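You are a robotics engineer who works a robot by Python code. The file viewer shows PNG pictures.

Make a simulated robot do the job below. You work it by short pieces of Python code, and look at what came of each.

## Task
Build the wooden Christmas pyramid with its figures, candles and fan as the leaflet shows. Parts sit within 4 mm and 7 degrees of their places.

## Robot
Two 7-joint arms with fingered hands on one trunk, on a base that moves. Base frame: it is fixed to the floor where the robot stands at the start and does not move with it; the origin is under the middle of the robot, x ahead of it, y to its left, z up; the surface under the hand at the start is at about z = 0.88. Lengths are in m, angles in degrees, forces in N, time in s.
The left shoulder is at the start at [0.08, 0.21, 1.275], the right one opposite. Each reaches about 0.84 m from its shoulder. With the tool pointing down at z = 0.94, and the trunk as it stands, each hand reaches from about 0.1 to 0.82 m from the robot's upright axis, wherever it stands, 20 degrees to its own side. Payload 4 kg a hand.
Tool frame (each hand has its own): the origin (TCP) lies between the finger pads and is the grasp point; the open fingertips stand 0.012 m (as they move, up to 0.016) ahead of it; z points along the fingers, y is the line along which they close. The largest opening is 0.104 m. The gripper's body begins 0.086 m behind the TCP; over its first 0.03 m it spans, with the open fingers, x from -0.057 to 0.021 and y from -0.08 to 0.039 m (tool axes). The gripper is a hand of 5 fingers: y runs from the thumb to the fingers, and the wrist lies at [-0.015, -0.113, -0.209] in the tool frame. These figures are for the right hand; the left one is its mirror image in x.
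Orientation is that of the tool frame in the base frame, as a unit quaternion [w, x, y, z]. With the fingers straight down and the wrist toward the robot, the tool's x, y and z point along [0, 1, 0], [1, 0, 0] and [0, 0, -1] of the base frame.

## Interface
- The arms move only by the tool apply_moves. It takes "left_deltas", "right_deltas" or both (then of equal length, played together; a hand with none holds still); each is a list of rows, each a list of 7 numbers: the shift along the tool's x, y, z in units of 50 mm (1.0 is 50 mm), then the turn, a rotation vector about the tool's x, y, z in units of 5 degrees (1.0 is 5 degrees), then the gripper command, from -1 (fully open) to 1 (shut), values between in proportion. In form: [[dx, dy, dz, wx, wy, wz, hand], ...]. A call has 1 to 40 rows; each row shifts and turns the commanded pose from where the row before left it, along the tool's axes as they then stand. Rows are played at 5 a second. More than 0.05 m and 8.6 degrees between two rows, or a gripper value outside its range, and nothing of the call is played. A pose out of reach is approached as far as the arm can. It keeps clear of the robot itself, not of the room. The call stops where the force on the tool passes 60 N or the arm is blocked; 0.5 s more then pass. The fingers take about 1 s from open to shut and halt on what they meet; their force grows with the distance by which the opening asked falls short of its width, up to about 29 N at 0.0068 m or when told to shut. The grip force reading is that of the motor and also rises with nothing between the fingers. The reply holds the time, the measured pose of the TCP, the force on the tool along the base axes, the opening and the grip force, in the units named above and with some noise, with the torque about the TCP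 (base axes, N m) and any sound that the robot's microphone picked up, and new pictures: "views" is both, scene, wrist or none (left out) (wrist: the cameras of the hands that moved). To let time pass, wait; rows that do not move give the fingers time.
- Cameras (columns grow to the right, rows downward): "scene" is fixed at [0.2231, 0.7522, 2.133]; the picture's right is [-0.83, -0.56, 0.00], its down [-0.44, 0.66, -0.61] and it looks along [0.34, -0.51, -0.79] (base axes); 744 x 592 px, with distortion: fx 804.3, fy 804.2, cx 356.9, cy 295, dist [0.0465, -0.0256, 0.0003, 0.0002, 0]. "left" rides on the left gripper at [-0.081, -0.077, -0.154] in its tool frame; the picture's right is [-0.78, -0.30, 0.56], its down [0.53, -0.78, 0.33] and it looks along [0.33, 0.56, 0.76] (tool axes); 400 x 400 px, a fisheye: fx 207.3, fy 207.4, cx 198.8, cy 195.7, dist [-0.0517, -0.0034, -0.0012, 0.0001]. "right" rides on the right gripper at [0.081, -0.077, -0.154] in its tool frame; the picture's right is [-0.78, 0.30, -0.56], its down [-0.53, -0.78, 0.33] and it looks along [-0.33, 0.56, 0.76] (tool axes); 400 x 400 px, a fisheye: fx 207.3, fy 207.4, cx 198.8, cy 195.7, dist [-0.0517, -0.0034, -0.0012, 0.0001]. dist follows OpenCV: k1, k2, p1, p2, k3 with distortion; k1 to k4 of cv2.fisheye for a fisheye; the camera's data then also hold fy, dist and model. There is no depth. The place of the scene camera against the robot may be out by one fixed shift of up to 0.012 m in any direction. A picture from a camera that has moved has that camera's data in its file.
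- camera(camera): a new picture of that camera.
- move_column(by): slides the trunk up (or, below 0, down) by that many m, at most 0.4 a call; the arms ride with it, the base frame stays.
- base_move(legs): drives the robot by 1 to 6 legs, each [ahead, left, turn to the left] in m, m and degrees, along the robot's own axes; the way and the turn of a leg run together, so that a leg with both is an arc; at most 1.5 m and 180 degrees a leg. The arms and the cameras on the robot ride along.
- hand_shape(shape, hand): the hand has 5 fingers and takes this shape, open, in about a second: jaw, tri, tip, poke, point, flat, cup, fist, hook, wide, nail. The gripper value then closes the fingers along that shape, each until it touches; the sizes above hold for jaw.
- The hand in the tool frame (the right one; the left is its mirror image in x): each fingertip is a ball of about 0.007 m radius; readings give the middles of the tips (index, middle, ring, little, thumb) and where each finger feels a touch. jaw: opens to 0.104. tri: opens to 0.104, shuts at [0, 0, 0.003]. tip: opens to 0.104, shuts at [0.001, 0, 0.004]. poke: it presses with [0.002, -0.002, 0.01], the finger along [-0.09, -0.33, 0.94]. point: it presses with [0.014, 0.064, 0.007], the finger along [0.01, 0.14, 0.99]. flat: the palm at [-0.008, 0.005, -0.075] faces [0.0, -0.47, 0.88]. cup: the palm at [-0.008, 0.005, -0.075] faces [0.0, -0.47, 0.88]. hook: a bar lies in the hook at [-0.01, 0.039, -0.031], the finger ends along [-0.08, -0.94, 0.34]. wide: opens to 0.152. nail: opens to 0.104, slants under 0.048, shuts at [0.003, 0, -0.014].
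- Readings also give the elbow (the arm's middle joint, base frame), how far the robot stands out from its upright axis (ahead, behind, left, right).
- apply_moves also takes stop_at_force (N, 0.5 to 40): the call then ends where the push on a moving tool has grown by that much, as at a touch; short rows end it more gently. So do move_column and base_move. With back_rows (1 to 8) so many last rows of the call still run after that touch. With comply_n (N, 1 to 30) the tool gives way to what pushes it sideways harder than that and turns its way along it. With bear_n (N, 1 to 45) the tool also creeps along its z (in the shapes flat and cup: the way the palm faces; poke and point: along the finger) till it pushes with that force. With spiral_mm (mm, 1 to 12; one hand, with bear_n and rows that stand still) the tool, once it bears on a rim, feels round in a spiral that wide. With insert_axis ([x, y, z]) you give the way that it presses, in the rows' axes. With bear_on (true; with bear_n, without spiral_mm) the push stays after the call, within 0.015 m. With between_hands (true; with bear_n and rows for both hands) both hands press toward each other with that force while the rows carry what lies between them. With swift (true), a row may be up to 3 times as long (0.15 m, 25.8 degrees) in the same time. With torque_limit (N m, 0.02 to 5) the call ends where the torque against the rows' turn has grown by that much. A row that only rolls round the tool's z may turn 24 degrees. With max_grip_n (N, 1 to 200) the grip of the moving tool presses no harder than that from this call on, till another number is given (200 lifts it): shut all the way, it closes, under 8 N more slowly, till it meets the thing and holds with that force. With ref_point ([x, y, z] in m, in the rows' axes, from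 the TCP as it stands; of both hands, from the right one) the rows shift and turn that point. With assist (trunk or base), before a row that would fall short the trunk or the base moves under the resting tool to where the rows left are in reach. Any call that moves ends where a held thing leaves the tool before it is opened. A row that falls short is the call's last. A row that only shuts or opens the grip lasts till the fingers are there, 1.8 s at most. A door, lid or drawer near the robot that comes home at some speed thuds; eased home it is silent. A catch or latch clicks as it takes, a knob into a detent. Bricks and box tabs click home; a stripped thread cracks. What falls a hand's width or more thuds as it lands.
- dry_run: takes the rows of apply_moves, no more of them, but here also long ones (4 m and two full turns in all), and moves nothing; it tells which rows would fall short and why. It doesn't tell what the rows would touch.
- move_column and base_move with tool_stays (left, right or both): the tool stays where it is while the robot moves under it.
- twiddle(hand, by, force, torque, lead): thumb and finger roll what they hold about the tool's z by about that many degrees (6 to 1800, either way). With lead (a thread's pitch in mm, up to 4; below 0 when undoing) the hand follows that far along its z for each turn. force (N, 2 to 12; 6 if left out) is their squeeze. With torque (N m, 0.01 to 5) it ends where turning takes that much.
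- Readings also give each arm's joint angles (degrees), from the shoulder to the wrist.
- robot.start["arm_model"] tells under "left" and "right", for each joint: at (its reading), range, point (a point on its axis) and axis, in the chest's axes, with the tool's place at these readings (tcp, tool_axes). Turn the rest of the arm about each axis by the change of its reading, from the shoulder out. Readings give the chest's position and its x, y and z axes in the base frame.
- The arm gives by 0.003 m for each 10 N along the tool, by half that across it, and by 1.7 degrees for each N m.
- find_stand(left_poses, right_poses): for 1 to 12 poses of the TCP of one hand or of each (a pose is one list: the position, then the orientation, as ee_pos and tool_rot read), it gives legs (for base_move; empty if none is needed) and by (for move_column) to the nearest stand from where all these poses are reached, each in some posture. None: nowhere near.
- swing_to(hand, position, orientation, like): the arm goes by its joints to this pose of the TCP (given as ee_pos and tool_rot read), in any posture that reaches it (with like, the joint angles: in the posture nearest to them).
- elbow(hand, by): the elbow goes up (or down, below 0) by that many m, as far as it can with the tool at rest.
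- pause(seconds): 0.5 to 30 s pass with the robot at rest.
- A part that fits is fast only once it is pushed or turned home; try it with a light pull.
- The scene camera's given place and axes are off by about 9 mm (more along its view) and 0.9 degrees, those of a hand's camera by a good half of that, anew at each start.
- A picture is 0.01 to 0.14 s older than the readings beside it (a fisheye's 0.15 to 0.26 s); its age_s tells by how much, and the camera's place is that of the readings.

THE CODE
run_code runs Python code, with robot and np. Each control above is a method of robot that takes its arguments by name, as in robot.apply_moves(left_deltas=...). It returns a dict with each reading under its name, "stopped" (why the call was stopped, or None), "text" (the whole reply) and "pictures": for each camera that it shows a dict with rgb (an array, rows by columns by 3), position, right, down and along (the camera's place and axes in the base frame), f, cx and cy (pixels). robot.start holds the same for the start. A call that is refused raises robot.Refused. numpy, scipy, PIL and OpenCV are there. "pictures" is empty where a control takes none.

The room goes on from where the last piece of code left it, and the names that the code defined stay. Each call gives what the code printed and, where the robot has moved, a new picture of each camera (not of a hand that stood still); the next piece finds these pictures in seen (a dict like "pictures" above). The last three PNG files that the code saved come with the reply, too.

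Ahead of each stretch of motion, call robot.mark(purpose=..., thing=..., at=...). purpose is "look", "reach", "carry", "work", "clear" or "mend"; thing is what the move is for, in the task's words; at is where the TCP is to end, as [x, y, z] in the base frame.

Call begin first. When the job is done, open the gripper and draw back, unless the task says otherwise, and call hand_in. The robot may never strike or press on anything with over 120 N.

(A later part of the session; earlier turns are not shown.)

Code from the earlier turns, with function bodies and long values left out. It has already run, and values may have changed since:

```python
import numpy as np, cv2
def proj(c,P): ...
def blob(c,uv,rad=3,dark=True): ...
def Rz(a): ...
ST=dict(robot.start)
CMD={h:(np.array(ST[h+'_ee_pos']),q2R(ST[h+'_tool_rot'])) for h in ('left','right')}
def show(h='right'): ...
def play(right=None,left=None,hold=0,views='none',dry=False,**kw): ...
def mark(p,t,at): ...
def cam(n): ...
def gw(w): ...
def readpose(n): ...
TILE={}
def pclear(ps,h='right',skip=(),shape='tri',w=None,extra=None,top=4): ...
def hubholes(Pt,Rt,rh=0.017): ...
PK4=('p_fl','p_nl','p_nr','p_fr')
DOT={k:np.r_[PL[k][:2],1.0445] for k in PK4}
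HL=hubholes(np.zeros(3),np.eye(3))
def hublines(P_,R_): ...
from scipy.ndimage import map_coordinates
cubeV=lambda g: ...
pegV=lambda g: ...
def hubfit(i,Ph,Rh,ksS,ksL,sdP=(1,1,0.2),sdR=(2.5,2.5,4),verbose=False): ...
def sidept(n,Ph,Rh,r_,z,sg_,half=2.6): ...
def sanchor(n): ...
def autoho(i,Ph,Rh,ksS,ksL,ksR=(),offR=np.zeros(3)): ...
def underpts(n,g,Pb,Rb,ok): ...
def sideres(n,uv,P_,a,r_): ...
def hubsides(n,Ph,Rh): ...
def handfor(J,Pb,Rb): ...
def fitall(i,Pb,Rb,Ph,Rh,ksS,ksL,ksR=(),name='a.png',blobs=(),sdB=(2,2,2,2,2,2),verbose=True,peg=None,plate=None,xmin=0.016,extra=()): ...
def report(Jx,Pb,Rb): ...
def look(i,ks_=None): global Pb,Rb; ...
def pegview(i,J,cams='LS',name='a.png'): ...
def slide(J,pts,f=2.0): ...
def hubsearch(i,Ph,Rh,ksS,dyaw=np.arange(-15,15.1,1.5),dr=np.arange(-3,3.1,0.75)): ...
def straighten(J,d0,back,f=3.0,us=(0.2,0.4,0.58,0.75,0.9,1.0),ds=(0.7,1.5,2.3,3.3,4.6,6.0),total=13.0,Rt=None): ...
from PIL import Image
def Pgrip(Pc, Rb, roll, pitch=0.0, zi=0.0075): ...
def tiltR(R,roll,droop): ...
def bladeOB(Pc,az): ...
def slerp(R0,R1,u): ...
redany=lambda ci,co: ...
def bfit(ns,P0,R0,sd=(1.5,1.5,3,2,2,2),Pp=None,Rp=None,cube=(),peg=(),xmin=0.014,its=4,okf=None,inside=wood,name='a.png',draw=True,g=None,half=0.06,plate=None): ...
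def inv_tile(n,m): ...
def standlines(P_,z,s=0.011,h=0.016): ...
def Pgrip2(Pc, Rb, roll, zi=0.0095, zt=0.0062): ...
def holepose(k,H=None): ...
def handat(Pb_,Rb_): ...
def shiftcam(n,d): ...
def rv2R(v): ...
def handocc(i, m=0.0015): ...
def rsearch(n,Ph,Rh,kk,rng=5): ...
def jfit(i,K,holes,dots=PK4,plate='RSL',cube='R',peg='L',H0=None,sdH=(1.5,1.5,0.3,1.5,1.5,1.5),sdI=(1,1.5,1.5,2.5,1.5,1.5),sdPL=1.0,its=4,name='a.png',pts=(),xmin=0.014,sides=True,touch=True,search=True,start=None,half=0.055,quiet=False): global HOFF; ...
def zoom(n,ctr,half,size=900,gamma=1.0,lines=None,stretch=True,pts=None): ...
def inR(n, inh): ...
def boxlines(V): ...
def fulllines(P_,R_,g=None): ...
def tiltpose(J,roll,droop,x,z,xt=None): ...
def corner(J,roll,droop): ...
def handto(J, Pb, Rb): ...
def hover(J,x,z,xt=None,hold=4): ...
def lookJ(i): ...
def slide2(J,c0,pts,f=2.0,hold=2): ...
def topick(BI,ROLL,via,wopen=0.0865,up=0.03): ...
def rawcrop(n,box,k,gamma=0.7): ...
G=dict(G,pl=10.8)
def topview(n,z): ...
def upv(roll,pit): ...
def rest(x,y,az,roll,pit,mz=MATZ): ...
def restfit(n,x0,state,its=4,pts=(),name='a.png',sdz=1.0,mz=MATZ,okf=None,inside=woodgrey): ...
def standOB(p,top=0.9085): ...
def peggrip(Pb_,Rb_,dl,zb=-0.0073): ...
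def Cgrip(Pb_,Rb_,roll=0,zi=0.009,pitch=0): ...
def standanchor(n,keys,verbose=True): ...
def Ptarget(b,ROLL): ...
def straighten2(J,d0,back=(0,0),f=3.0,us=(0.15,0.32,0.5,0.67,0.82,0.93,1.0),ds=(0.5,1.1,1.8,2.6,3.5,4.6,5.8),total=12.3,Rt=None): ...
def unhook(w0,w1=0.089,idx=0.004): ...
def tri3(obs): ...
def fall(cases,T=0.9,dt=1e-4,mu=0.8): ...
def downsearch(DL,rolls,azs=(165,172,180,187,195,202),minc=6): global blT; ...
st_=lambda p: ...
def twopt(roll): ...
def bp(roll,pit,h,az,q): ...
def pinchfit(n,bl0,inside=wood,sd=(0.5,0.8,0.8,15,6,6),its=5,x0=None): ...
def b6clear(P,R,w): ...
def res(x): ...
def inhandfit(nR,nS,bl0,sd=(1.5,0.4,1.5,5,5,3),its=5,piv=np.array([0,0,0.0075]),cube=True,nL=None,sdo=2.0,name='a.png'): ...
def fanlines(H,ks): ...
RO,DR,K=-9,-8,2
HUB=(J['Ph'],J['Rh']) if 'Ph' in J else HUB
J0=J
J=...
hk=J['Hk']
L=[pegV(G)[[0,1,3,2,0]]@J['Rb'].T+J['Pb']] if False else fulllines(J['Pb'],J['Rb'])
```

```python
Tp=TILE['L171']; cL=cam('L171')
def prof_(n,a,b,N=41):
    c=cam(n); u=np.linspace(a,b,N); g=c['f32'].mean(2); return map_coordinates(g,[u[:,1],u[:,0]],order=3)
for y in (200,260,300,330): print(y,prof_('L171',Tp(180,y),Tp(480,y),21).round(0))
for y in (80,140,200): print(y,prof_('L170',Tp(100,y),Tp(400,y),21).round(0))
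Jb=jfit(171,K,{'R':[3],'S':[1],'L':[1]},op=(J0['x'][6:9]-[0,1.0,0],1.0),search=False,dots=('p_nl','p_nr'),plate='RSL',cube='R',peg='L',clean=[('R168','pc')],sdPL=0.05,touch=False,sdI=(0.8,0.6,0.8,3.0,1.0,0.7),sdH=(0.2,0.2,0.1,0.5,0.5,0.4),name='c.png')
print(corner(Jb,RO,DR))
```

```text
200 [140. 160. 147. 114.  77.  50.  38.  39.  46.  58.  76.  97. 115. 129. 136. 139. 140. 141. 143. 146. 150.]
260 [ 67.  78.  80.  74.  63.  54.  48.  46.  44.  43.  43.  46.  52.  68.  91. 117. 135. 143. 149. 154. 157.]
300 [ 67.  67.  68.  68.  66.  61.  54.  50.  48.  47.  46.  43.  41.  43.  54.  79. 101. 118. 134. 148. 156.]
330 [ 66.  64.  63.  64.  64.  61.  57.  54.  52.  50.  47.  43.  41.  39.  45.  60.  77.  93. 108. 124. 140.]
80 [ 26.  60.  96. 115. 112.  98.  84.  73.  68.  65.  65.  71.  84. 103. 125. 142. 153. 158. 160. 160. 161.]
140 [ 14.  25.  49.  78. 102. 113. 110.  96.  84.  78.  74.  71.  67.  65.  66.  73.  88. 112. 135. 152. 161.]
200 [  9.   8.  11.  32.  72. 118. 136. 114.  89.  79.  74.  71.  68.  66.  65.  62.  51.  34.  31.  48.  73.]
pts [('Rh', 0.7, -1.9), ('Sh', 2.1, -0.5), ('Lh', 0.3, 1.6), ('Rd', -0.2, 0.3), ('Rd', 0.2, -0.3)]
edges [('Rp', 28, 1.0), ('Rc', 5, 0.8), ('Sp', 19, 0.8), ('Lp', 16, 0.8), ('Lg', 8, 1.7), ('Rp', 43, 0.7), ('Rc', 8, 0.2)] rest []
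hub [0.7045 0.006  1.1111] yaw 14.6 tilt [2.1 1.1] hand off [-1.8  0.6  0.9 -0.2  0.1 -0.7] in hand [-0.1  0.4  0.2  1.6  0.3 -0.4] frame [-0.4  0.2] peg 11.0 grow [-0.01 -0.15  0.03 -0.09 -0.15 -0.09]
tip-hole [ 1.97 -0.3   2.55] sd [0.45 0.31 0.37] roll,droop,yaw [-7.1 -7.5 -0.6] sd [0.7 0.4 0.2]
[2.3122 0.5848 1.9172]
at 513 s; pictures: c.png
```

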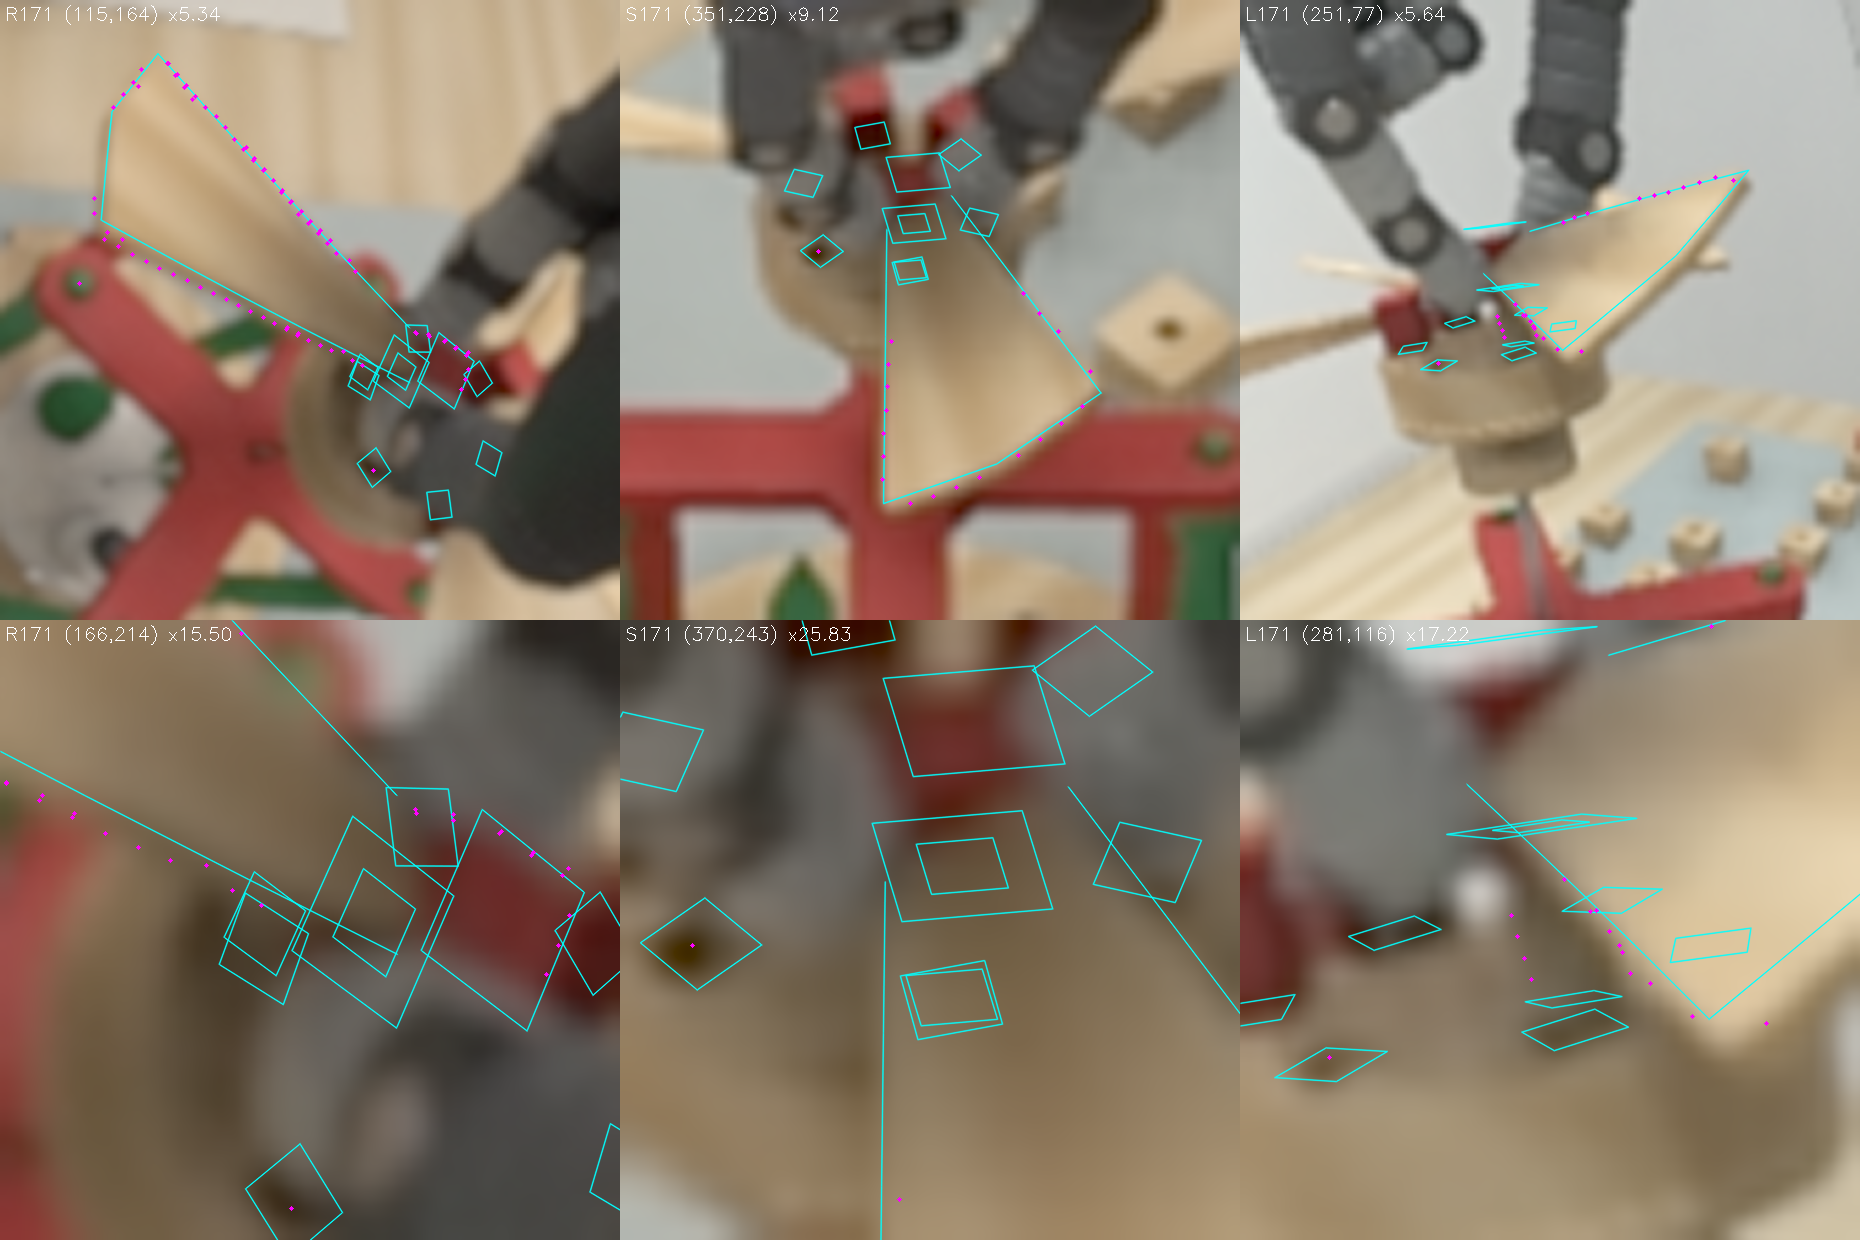

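```python
J=Jb; J1=J; blT=J['inh']; c0=corner(J,RO,DR)+[0,0.1,0]
r=slide2(J,c0,[(2.0,1.4,0.9),(1.7,1.4,-0.1),(1.1,1.0,-0.6),(0.4,0.4,-1.1),(-0.3,-0.5,-1.5),(-0.8,-1.1,-2.2),(-0.8,-1.1,-3.0)],hold=3); print(ST['right_touch'])
lookJ(172)
J=jfit(172,K,{'R':[3],'S':[1],'L':[1]},op=(J1['x'][6:9],0.8),search=True,dots=('p_nl','p_nr'),plate='RSL',cube='R',peg='',clean=[],sdPL=0.05,touch=False,sdI=(0.4,0.3,0.4,1.5,2.0,0.7),name='c.png')
print(corner(J,RO,DR))
Image.fromarray(np.hstack([zoom('L171',hk+[0,0,0.004],0.03,size=900,gamma=0.7),zoom('L172',hk+[0,0,0.004],0.03,size=900,gamma=0.7)])).save('b.png')
```

```text
t 515.5 right P [0.6952 0.0142 1.1296] err mm [ 0.1  0.7 -0.1] rot err [-0.06  0.06  0.06] F [-0.6, 0.1, 0.3] T [0.0, 0.01, -0.01] w 0.0111 gf 8.9 stopped None
[[0.0009, 0.0051, 0.0032], None, None, None, [-0.0002, -0.0049, 0.0016]]
fine right [0.6952 0.0132 1.1295] vs cmd mm [ 0.1 -0.3 -0.2] deg [0.02 0.06 0.01]
pts [('Rh', 0.3, 0.3), ('Sh', -0.7, -0.1), ('Lh', 3.1, 14.0), ('Rd', -1.2, 6.5), ('Rd', 10.8, -1.7)]
edges [('Rp', 29, 0.8), ('Rc', 5, 0.6), ('Sp', 19, 0.7), ('Lp', 14, 0.9)] rest []
hub [0.7021 0.0068 1.112 ] yaw -3.2 tilt [ 1.1 -5.4] hand off [-0.8  0.2  1.4 -1.1 -0.   0.1] in hand [-0.2  0.1  0.1  0.2 -0.  -0.4] frame [-9.7  5.2] peg 11.0 grow [-0.26 -0.16 -0.29 -0.22 -0.08  0.  ]
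tip-hole [-6.19  4.17 -3.51] sd [0.83 0.55 1.04] roll,droop,yaw [-0.6 -3.1 17.5] sd [0.9 0.8 0.4]
[-6.5428 -3.0272 -3.6843]
at 516 s; pictures: scene, right, c.png, b.png
```

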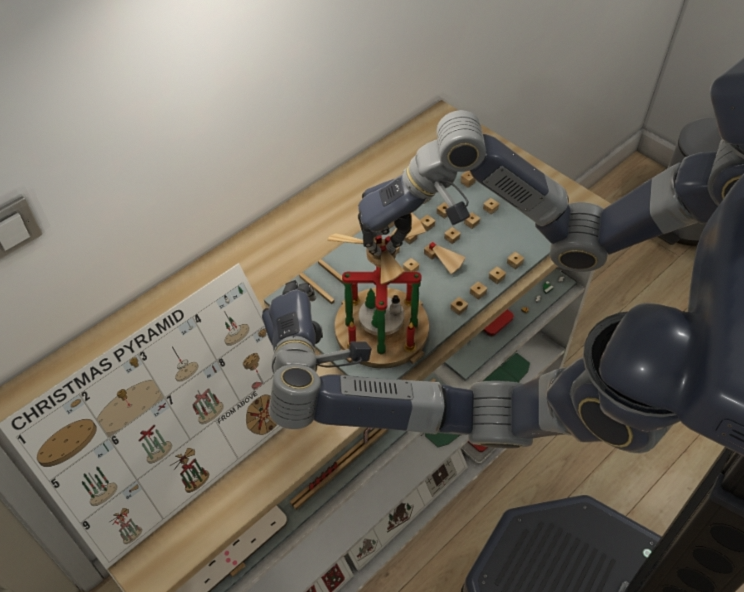

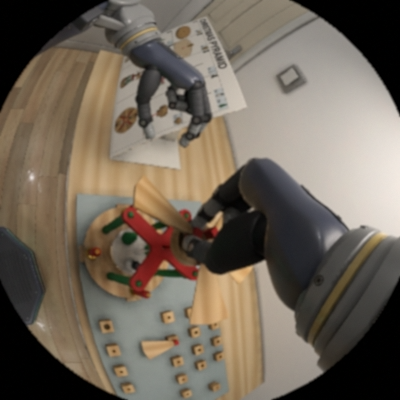

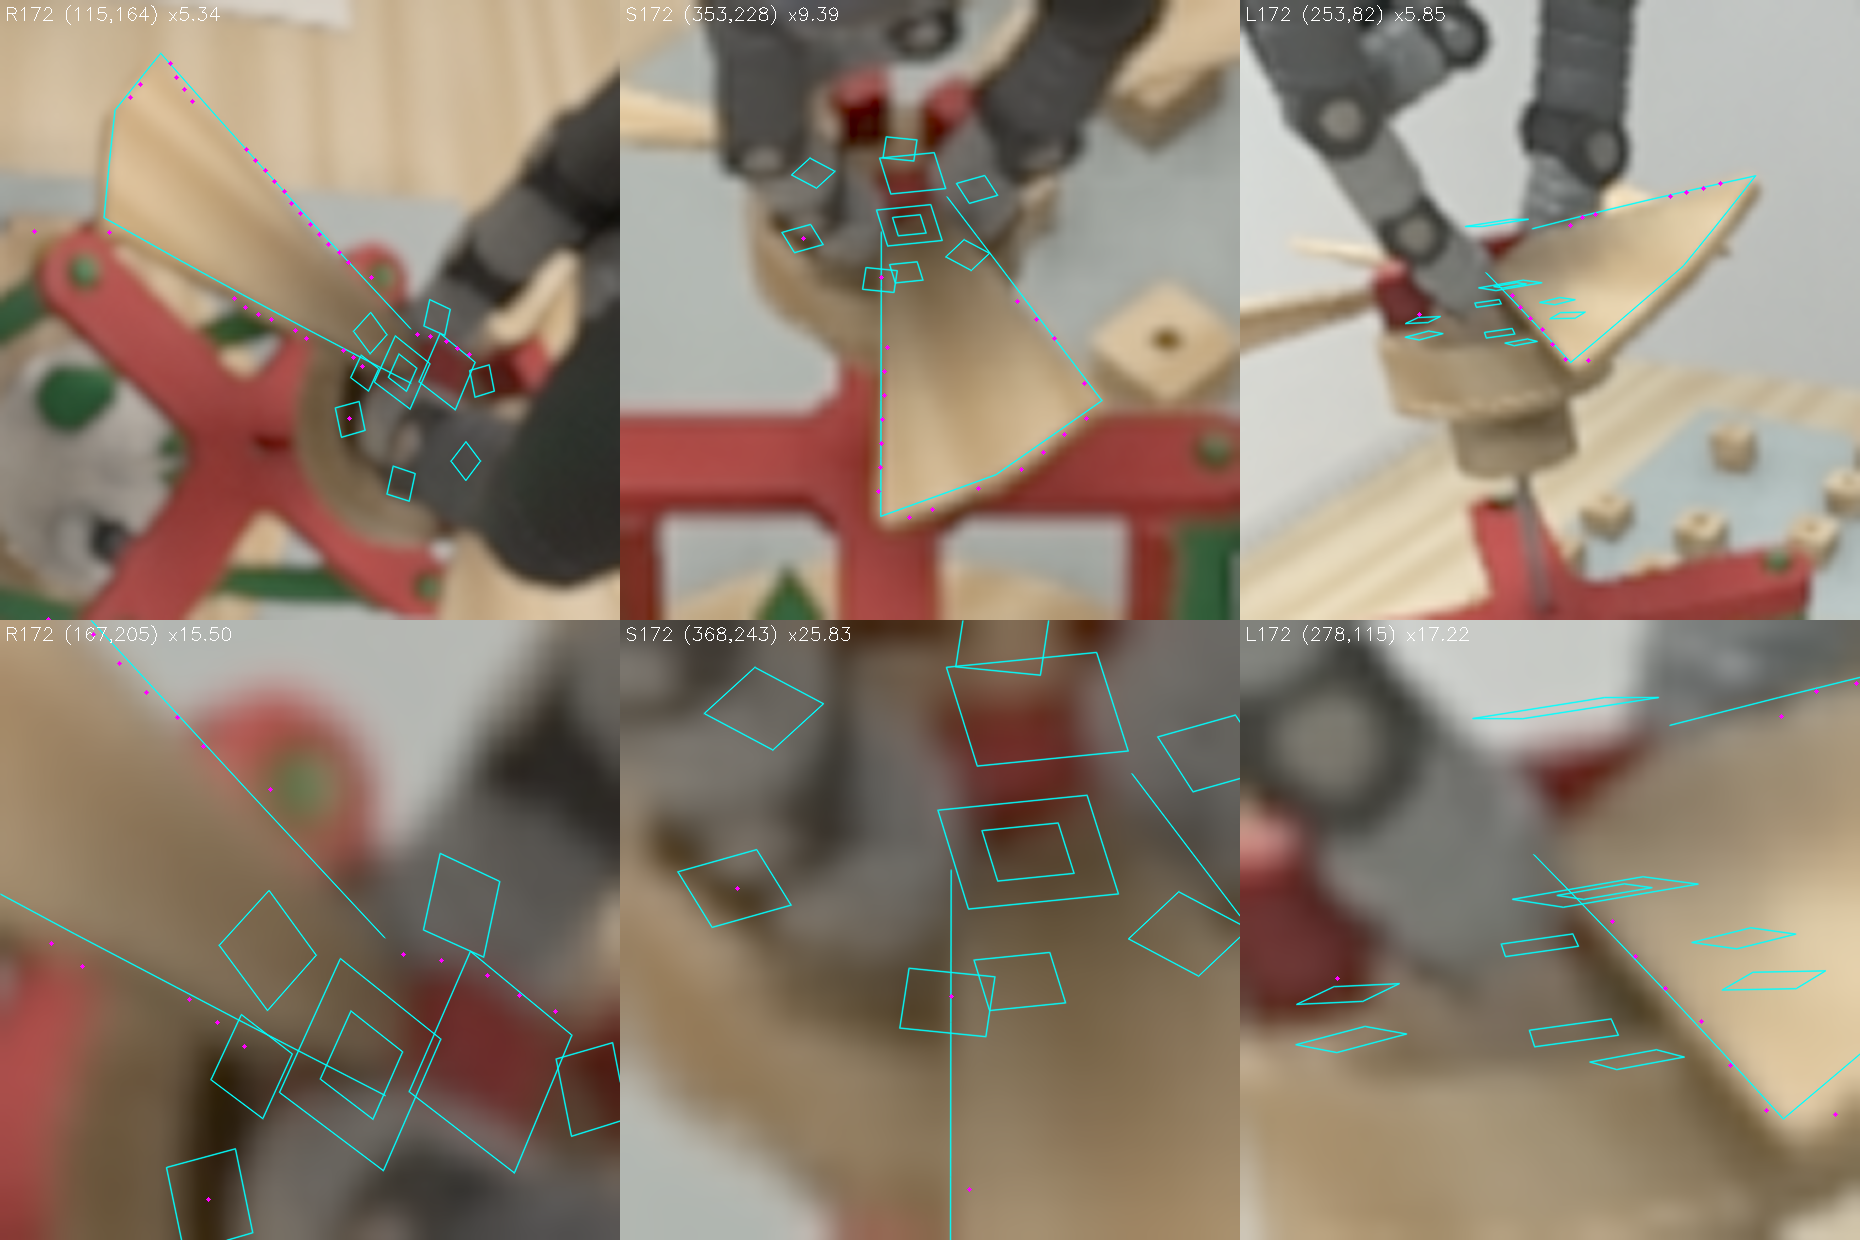

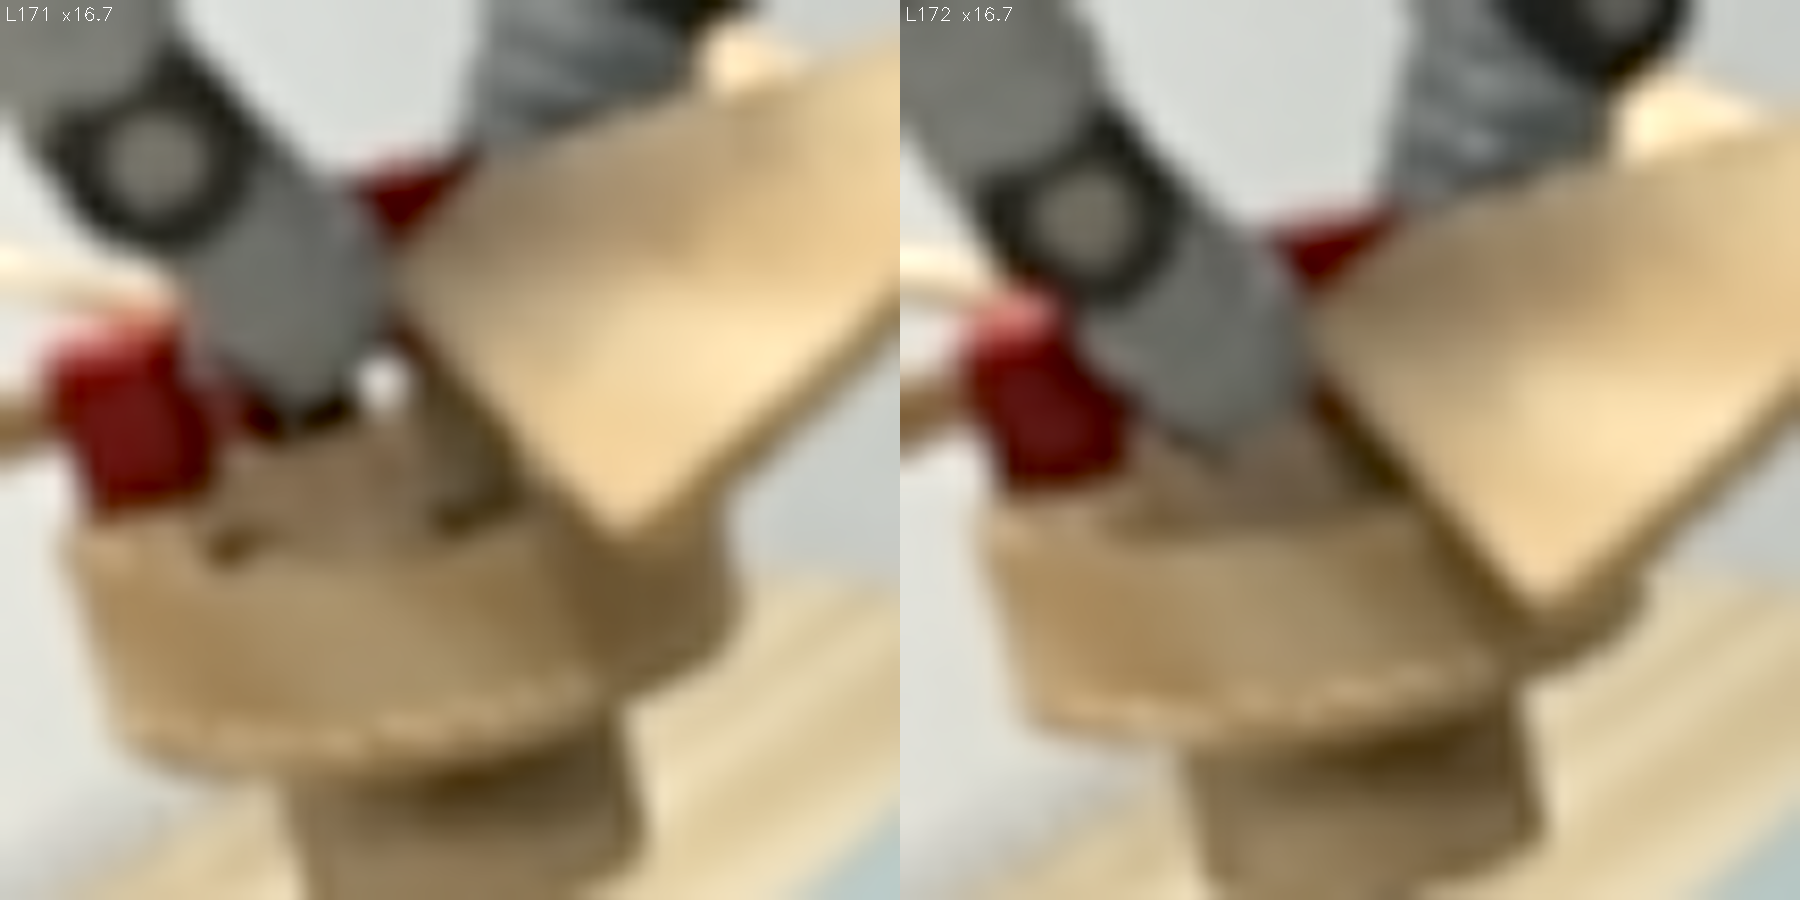

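```python
dP=readpose('R172')[0]-readpose('R171')[0]; J=dict(J1); J['Pb']=J1['Pb']+dP; print(dP,corner(J,RO,DR))
back=J1['Rk'][:,0]*0.0009+J1['Rk'][:,1]*(-0.0003)
r=straighten2(J,2.6,back=back[:2],Rt=Rz(2.0)@J1['Rk'])
lookJ(173)
Image.fromarray(np.hstack([zoom(n,HUB[0]+[0,0,0.004],0.06,size=660,gamma=0.7) for n in ('R173','S173','L173')])).save('a.png')
```

```text
[ 0.0008 -0.0038 -0.0051] [-1.0617 -1.3335 -3.1821]
t 517.7 right P [0.6956 0.0169 1.1247] err mm [0. 0. 0.] rot err [0. 0. 0.] F [0.6, -0.1, -0.1] T [0.0, 0.0, 0.03] w 0.0112 gf 9.1 stopped stopped in row 9 (right hand): the force on the tool changed by as much as was asked; the commanded pose now lies on the row's line, as far along as the tool got
rows 11 pivot sank 4.8 [[0.001, 0.0049, 0.0041], None, None, None, [0.0012, -0.0058, 0.0022]]
fine right [0.6956 0.017  1.1252] vs cmd mm [-0.   0.1  0.5] deg [-0.06 -0.04  0.08]
at 518 s; pictures: scene, right, a.png
```

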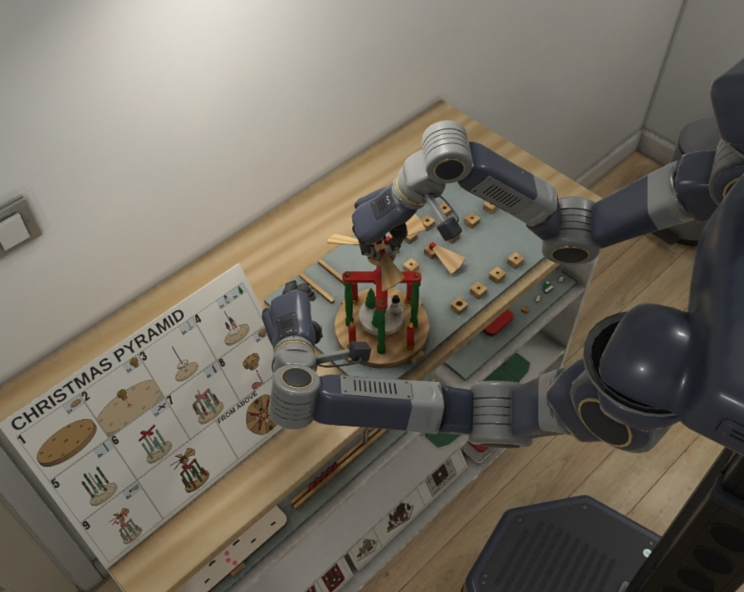

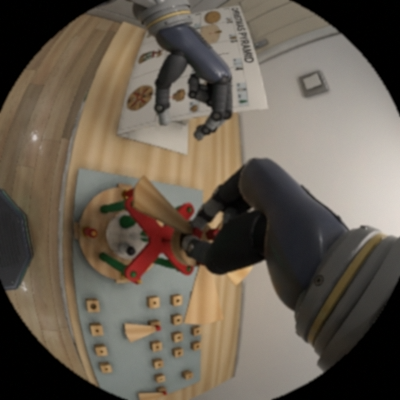

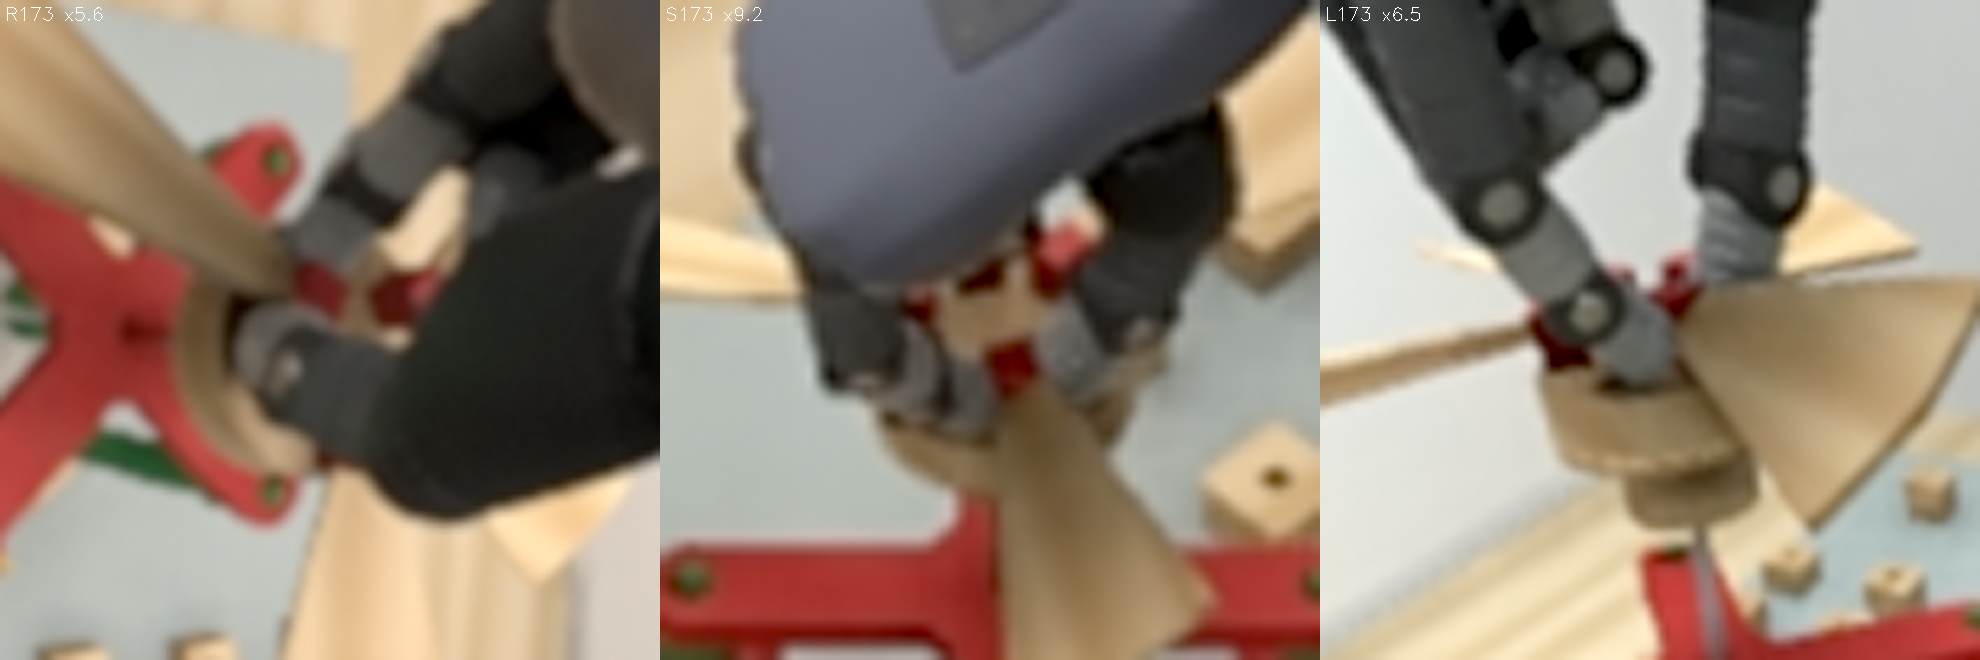

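```python
P,R=CMD['right']; g=gw(0.0175)
ps=[(P+[0,0,0.0003],R,gw(0.0145)),(P+[0,0,0.0008],R,g),(P+[0,0,0.002],R,g),(P+[0,0,0.007],R,g),(P+[0,0,0.013],R,g),(P+[0,0,0.016],R,g)]
print(pclear(ps,'right',shape='tip',top=4))
mark('clear','blade',ps[-1][0])
r=play(right=ps,hold=4); show('right')
lookJ(174)
H2=hubsearch(174,*HUB,[1],dyaw=np.arange(-4,4.1,1.0),dr=np.arange(-1.5,1.6,0.75))
L=hublines(*HUB)+fanlines(HUB,(0,2,4,5))
Image.fromarray(np.hstack([zoom('S174',HUB[0],0.10,lines=L,gamma=0.8),zoom('L174',HUB[0],0.08,lines=L,gamma=0.7)])).save('a.png')
Image.fromarray(np.hstack([zoom('R174',HUB[0],0.05,gamma=0.7),zoom('L174',HUB[0]+[0,0,0.005],0.035,gamma=0.7)])).save('b.png')
```

```text
[(1.8, 'hub', 'index', 0), (4.5, 'fan257', 'thumb', 1), (7.8, 'fan17', 'index', 0), (15.0, 'spindle', 'index', 0)]
t 520.1 right P [0.6953 0.0181 1.1413] err mm [-0.3  1.1  0.1] rot err [0.06 0.06 0.07] F [0.7, -0.6, -0.3] T [-0.04, 0.0, -0.01] w 0.0147 gf 0.0 stopped None
fine right [0.6952 0.0174 1.1423] vs cmd mm [-0.3  0.4  1.1] deg [ 0.07  0.06 -0.02]
at 520 s; pictures: scene, right, a.png, b.png
```

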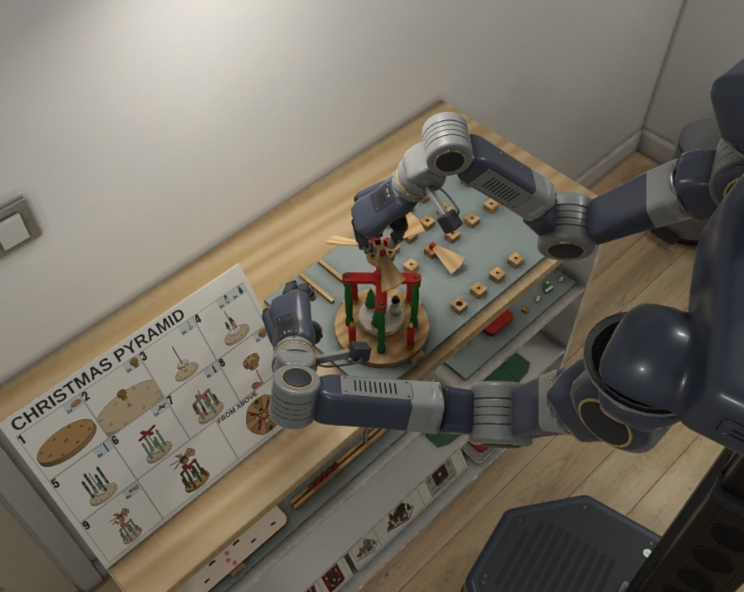

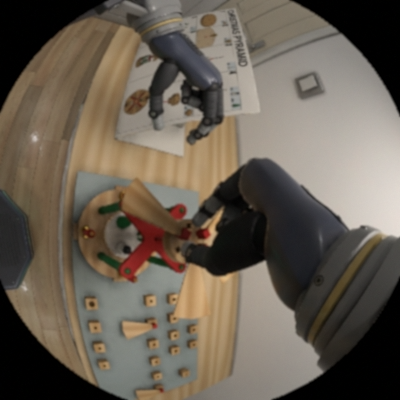

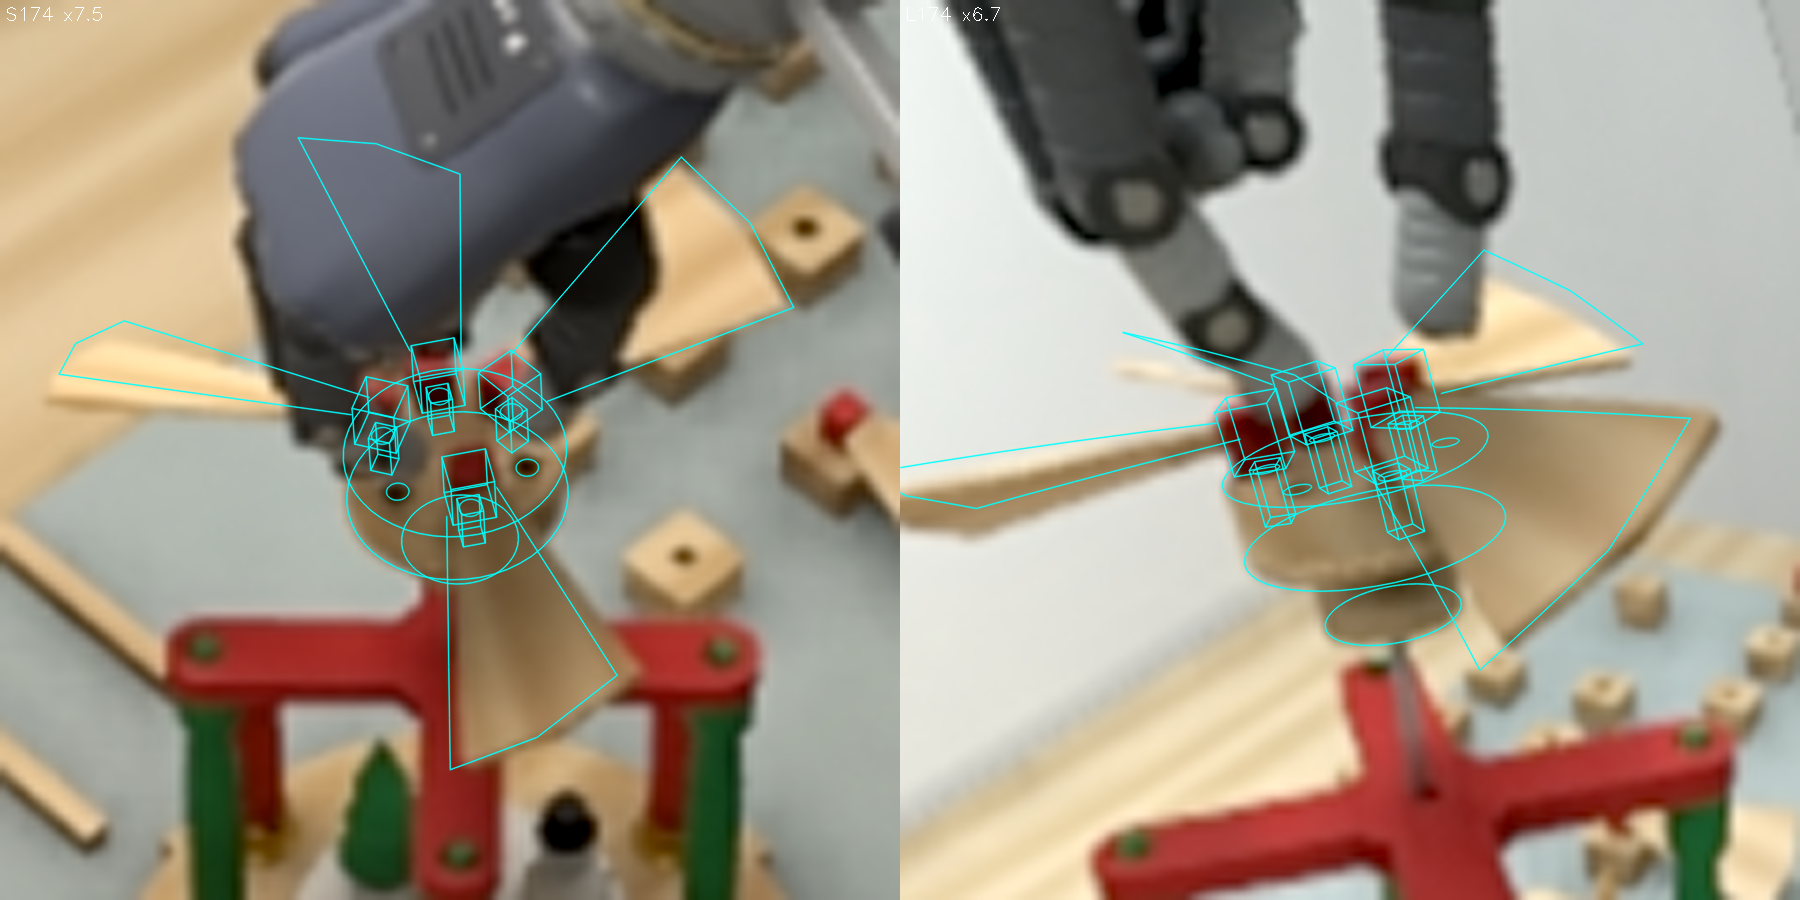

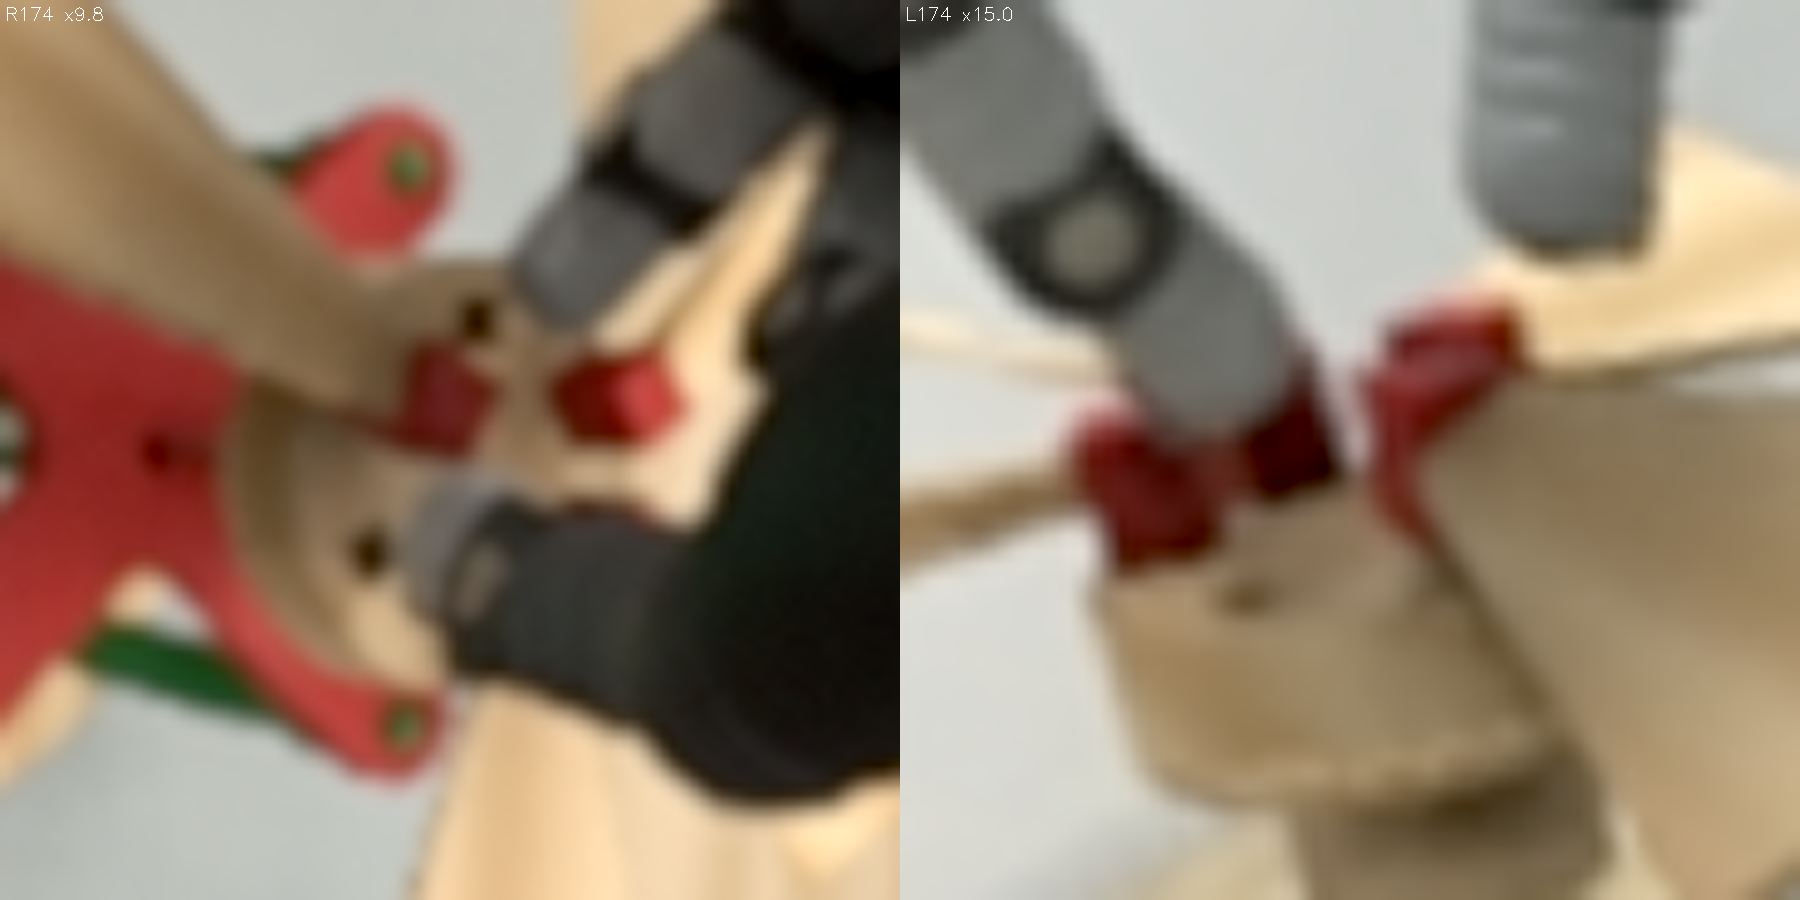

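```python
H2=hubfit(174,*HUB,[1,3],[1]) if False else HUB
cL=cam('L174')
ob=[('S174','pt',blob(cam('S174'),proj(cam('S174'),hubholes(*HUB)[k])[0],2.4),HL[k],0.2) for k in (1,3)]+[('L174','pt',blob(cL,proj(cL,hubholes(*HUB)[1])[0],2.4),HL[1],0.35)]
for z in (-0.004,-0.008,-0.012): ob+=[('L174','side',sidept('L174',*HUB,0.0249,z,-1),0.0249,0.25)]
print(len(ob))
L=hublines(*HUB)+[l for k in (0,2,4,5) for l in boxlines(cubeV(G)@holepose(k)['Rk'].T+holepose(k)['Hk'])] if False else None
def cubelines(H,ks,dz=0.0):
    out=[]
    for k in ks:
        h=holepose(k,H); fl=fulllines(h['Hk']+h['Rk'][:,2]*dz,h['Rk']); out+=[l for l in fl if np.abs((l-h['Hk'])@h['Rk'])[:,:2].max()>0.004 and np.abs((l-h['Hk'])@h['Rk'])[:,:2].max()<0.006]
    return out
L=hublines(*HUB)+cubelines(HUB,(0,2,4,5),0.001)
Image.fromarray(np.hstack([zoom('L174',HUB[0]+[0,0,0.003],0.03,gamma=0.7,lines=L),zoom('S174',HUB[0]+[0,0,0.003],0.03,gamma=0.7,lines=L)])).save('b.png')
```

```text
6
at 520 s; pictures: b.png
```

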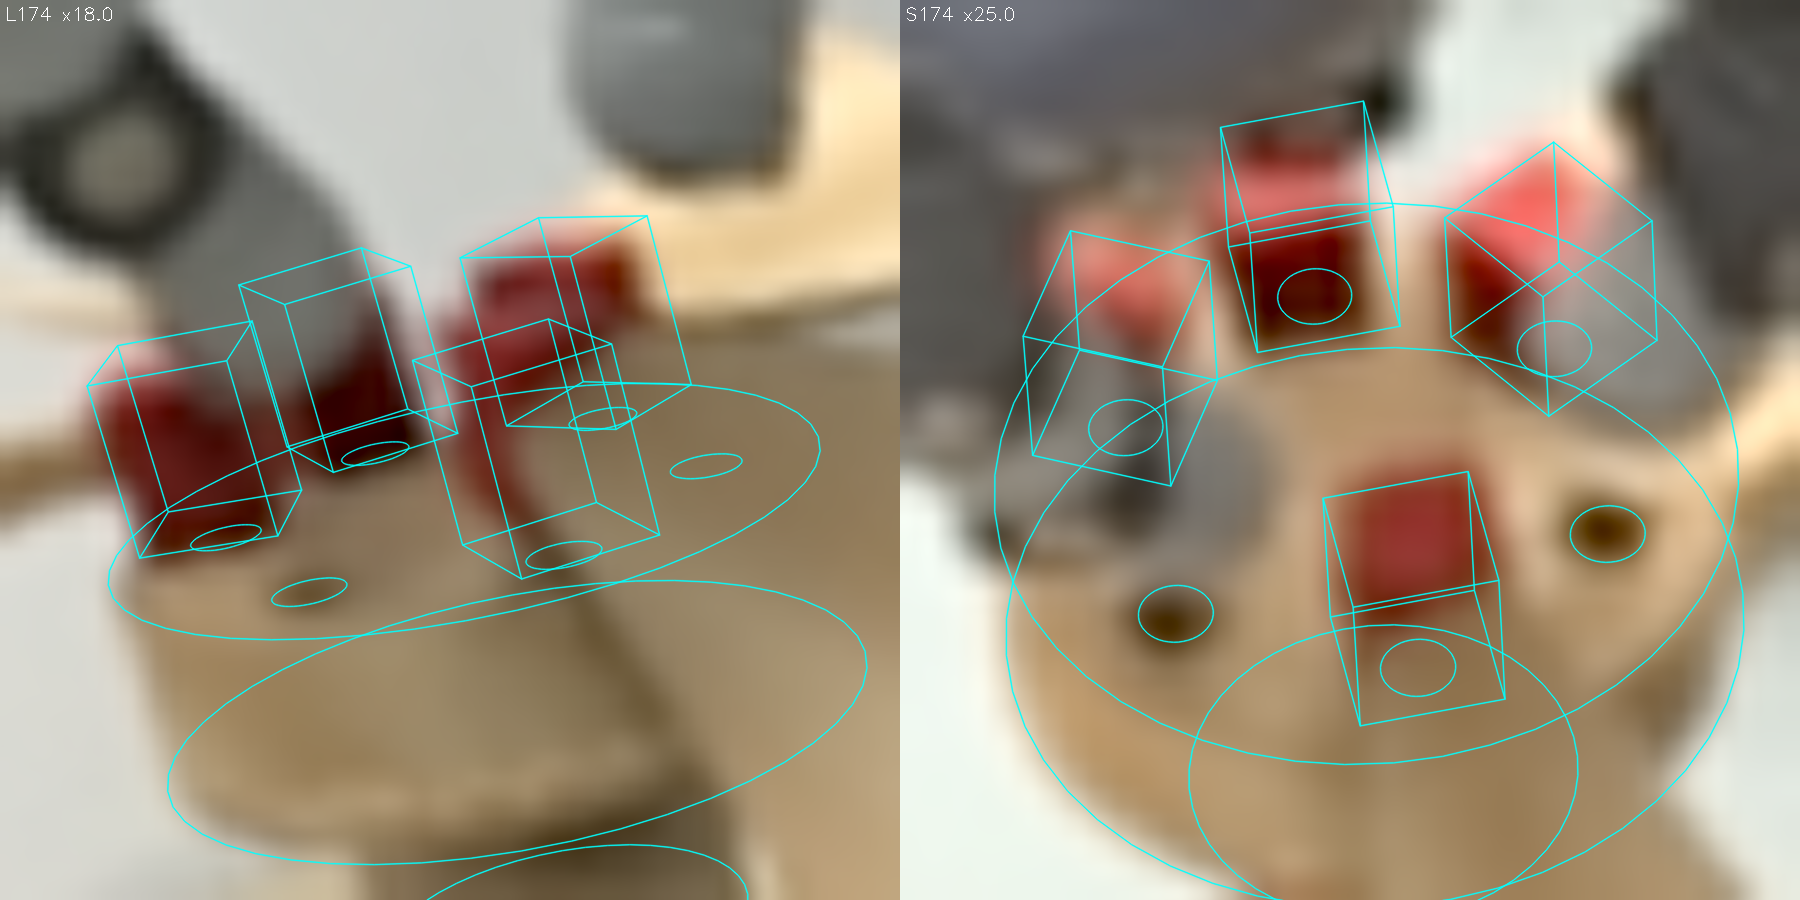

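```python
P173,R173=readpose('R173'); Pc1=P173+R173@blT[0]; Pc2=holepose(2)['Hk']-J1['x'][6:9]*1e-3; print(Pc1,Pc2)
P,R=CMD['right']; Rk=holepose(2)['Rk']; ctr=(Pc1+Pc2)/2+Rk[:,0]*(-0.0008)
tipI=np.array([0.0011,0.0066,0.0045])
Pt=ctr-R@tipI; Pt[2]=P[2]; ztouch=1.1111+0.0148+0.007-(R@tipI)[2]-0.0009; print(Pt-P,ztouch,P[2])
g=gw(0.001)
ps=[(P+(Pt-P)*0.4,R,gw(0.009)),(P+(Pt-P)*0.85,R,gw(0.003)),(Pt-[0,0,0.001],R,g)]
z=P[2]-0.001
while z>ztouch-0.0055: z-=0.0013; ps.append((np.r_[Pt[:2],z],R,g))
print(len(ps),pclear(ps,'right',shape='tip',top=4))
mark('work','blade: press it home',np.r_[Pt[:2],ztouch-0.003])
r=play(right=ps,stop_at_force=4.0,hold=1); show('right'); print(ST['right_touch'],ST['right_fingertips'])
lookJ(175)
Image.fromarray(np.hstack([zoom('L175',HUB[0]+[0,0,0.003],0.03,gamma=0.7,lines=L),zoom('R175',HUB[0]+[0,0,0.003],0.04,gamma=0.7)])).save('b.png')
```

```text
[0.695  0.0153 1.1146] [0.6945 0.0176 1.1104]
[-0.0038 -0.006   0.    ] 1.137420620436256 1.1423252274280367
11 [(4.5, 'fan257', 'thumb', 10), (8.1, 'hub', 'index', 10), (10.7, 'fan17', 'index', 10), (14.9, 'fan317', 'index', 10)]
t 522.7 right P [0.6911 0.0116 1.1366] err mm [0. 0. 0.] rot err [0. 0. 0.] F [0.4, 0.4, 1.4] T [-0.01, 0.01, -0.02] w 0.0001 gf 9.2 stopped stopped in row 10 (right hand): the force on the tool changed by as much as was asked; the commanded pose now lies on the row's line, as far along as the tool got
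[[0.001, 0.0049, 0.0041], None, None, None, [0.0012, -0.0058, 0.0022]] [[0.0024, 0.0027, 0.0044], [-0.0077, -0.0015, -0.0591], [-0.0252, -0.0061, -0.0647], [-0.0372, -0.0058, -0.07], [-0.0009, -0.0061, 0.0031]]
fine right [0.6913 0.0114 1.1371] vs cmd mm [ 0.2 -0.2  0.5] deg [-0.01 -0.02 -0.06]
at 523 s; pictures: scene, right, b.png
```

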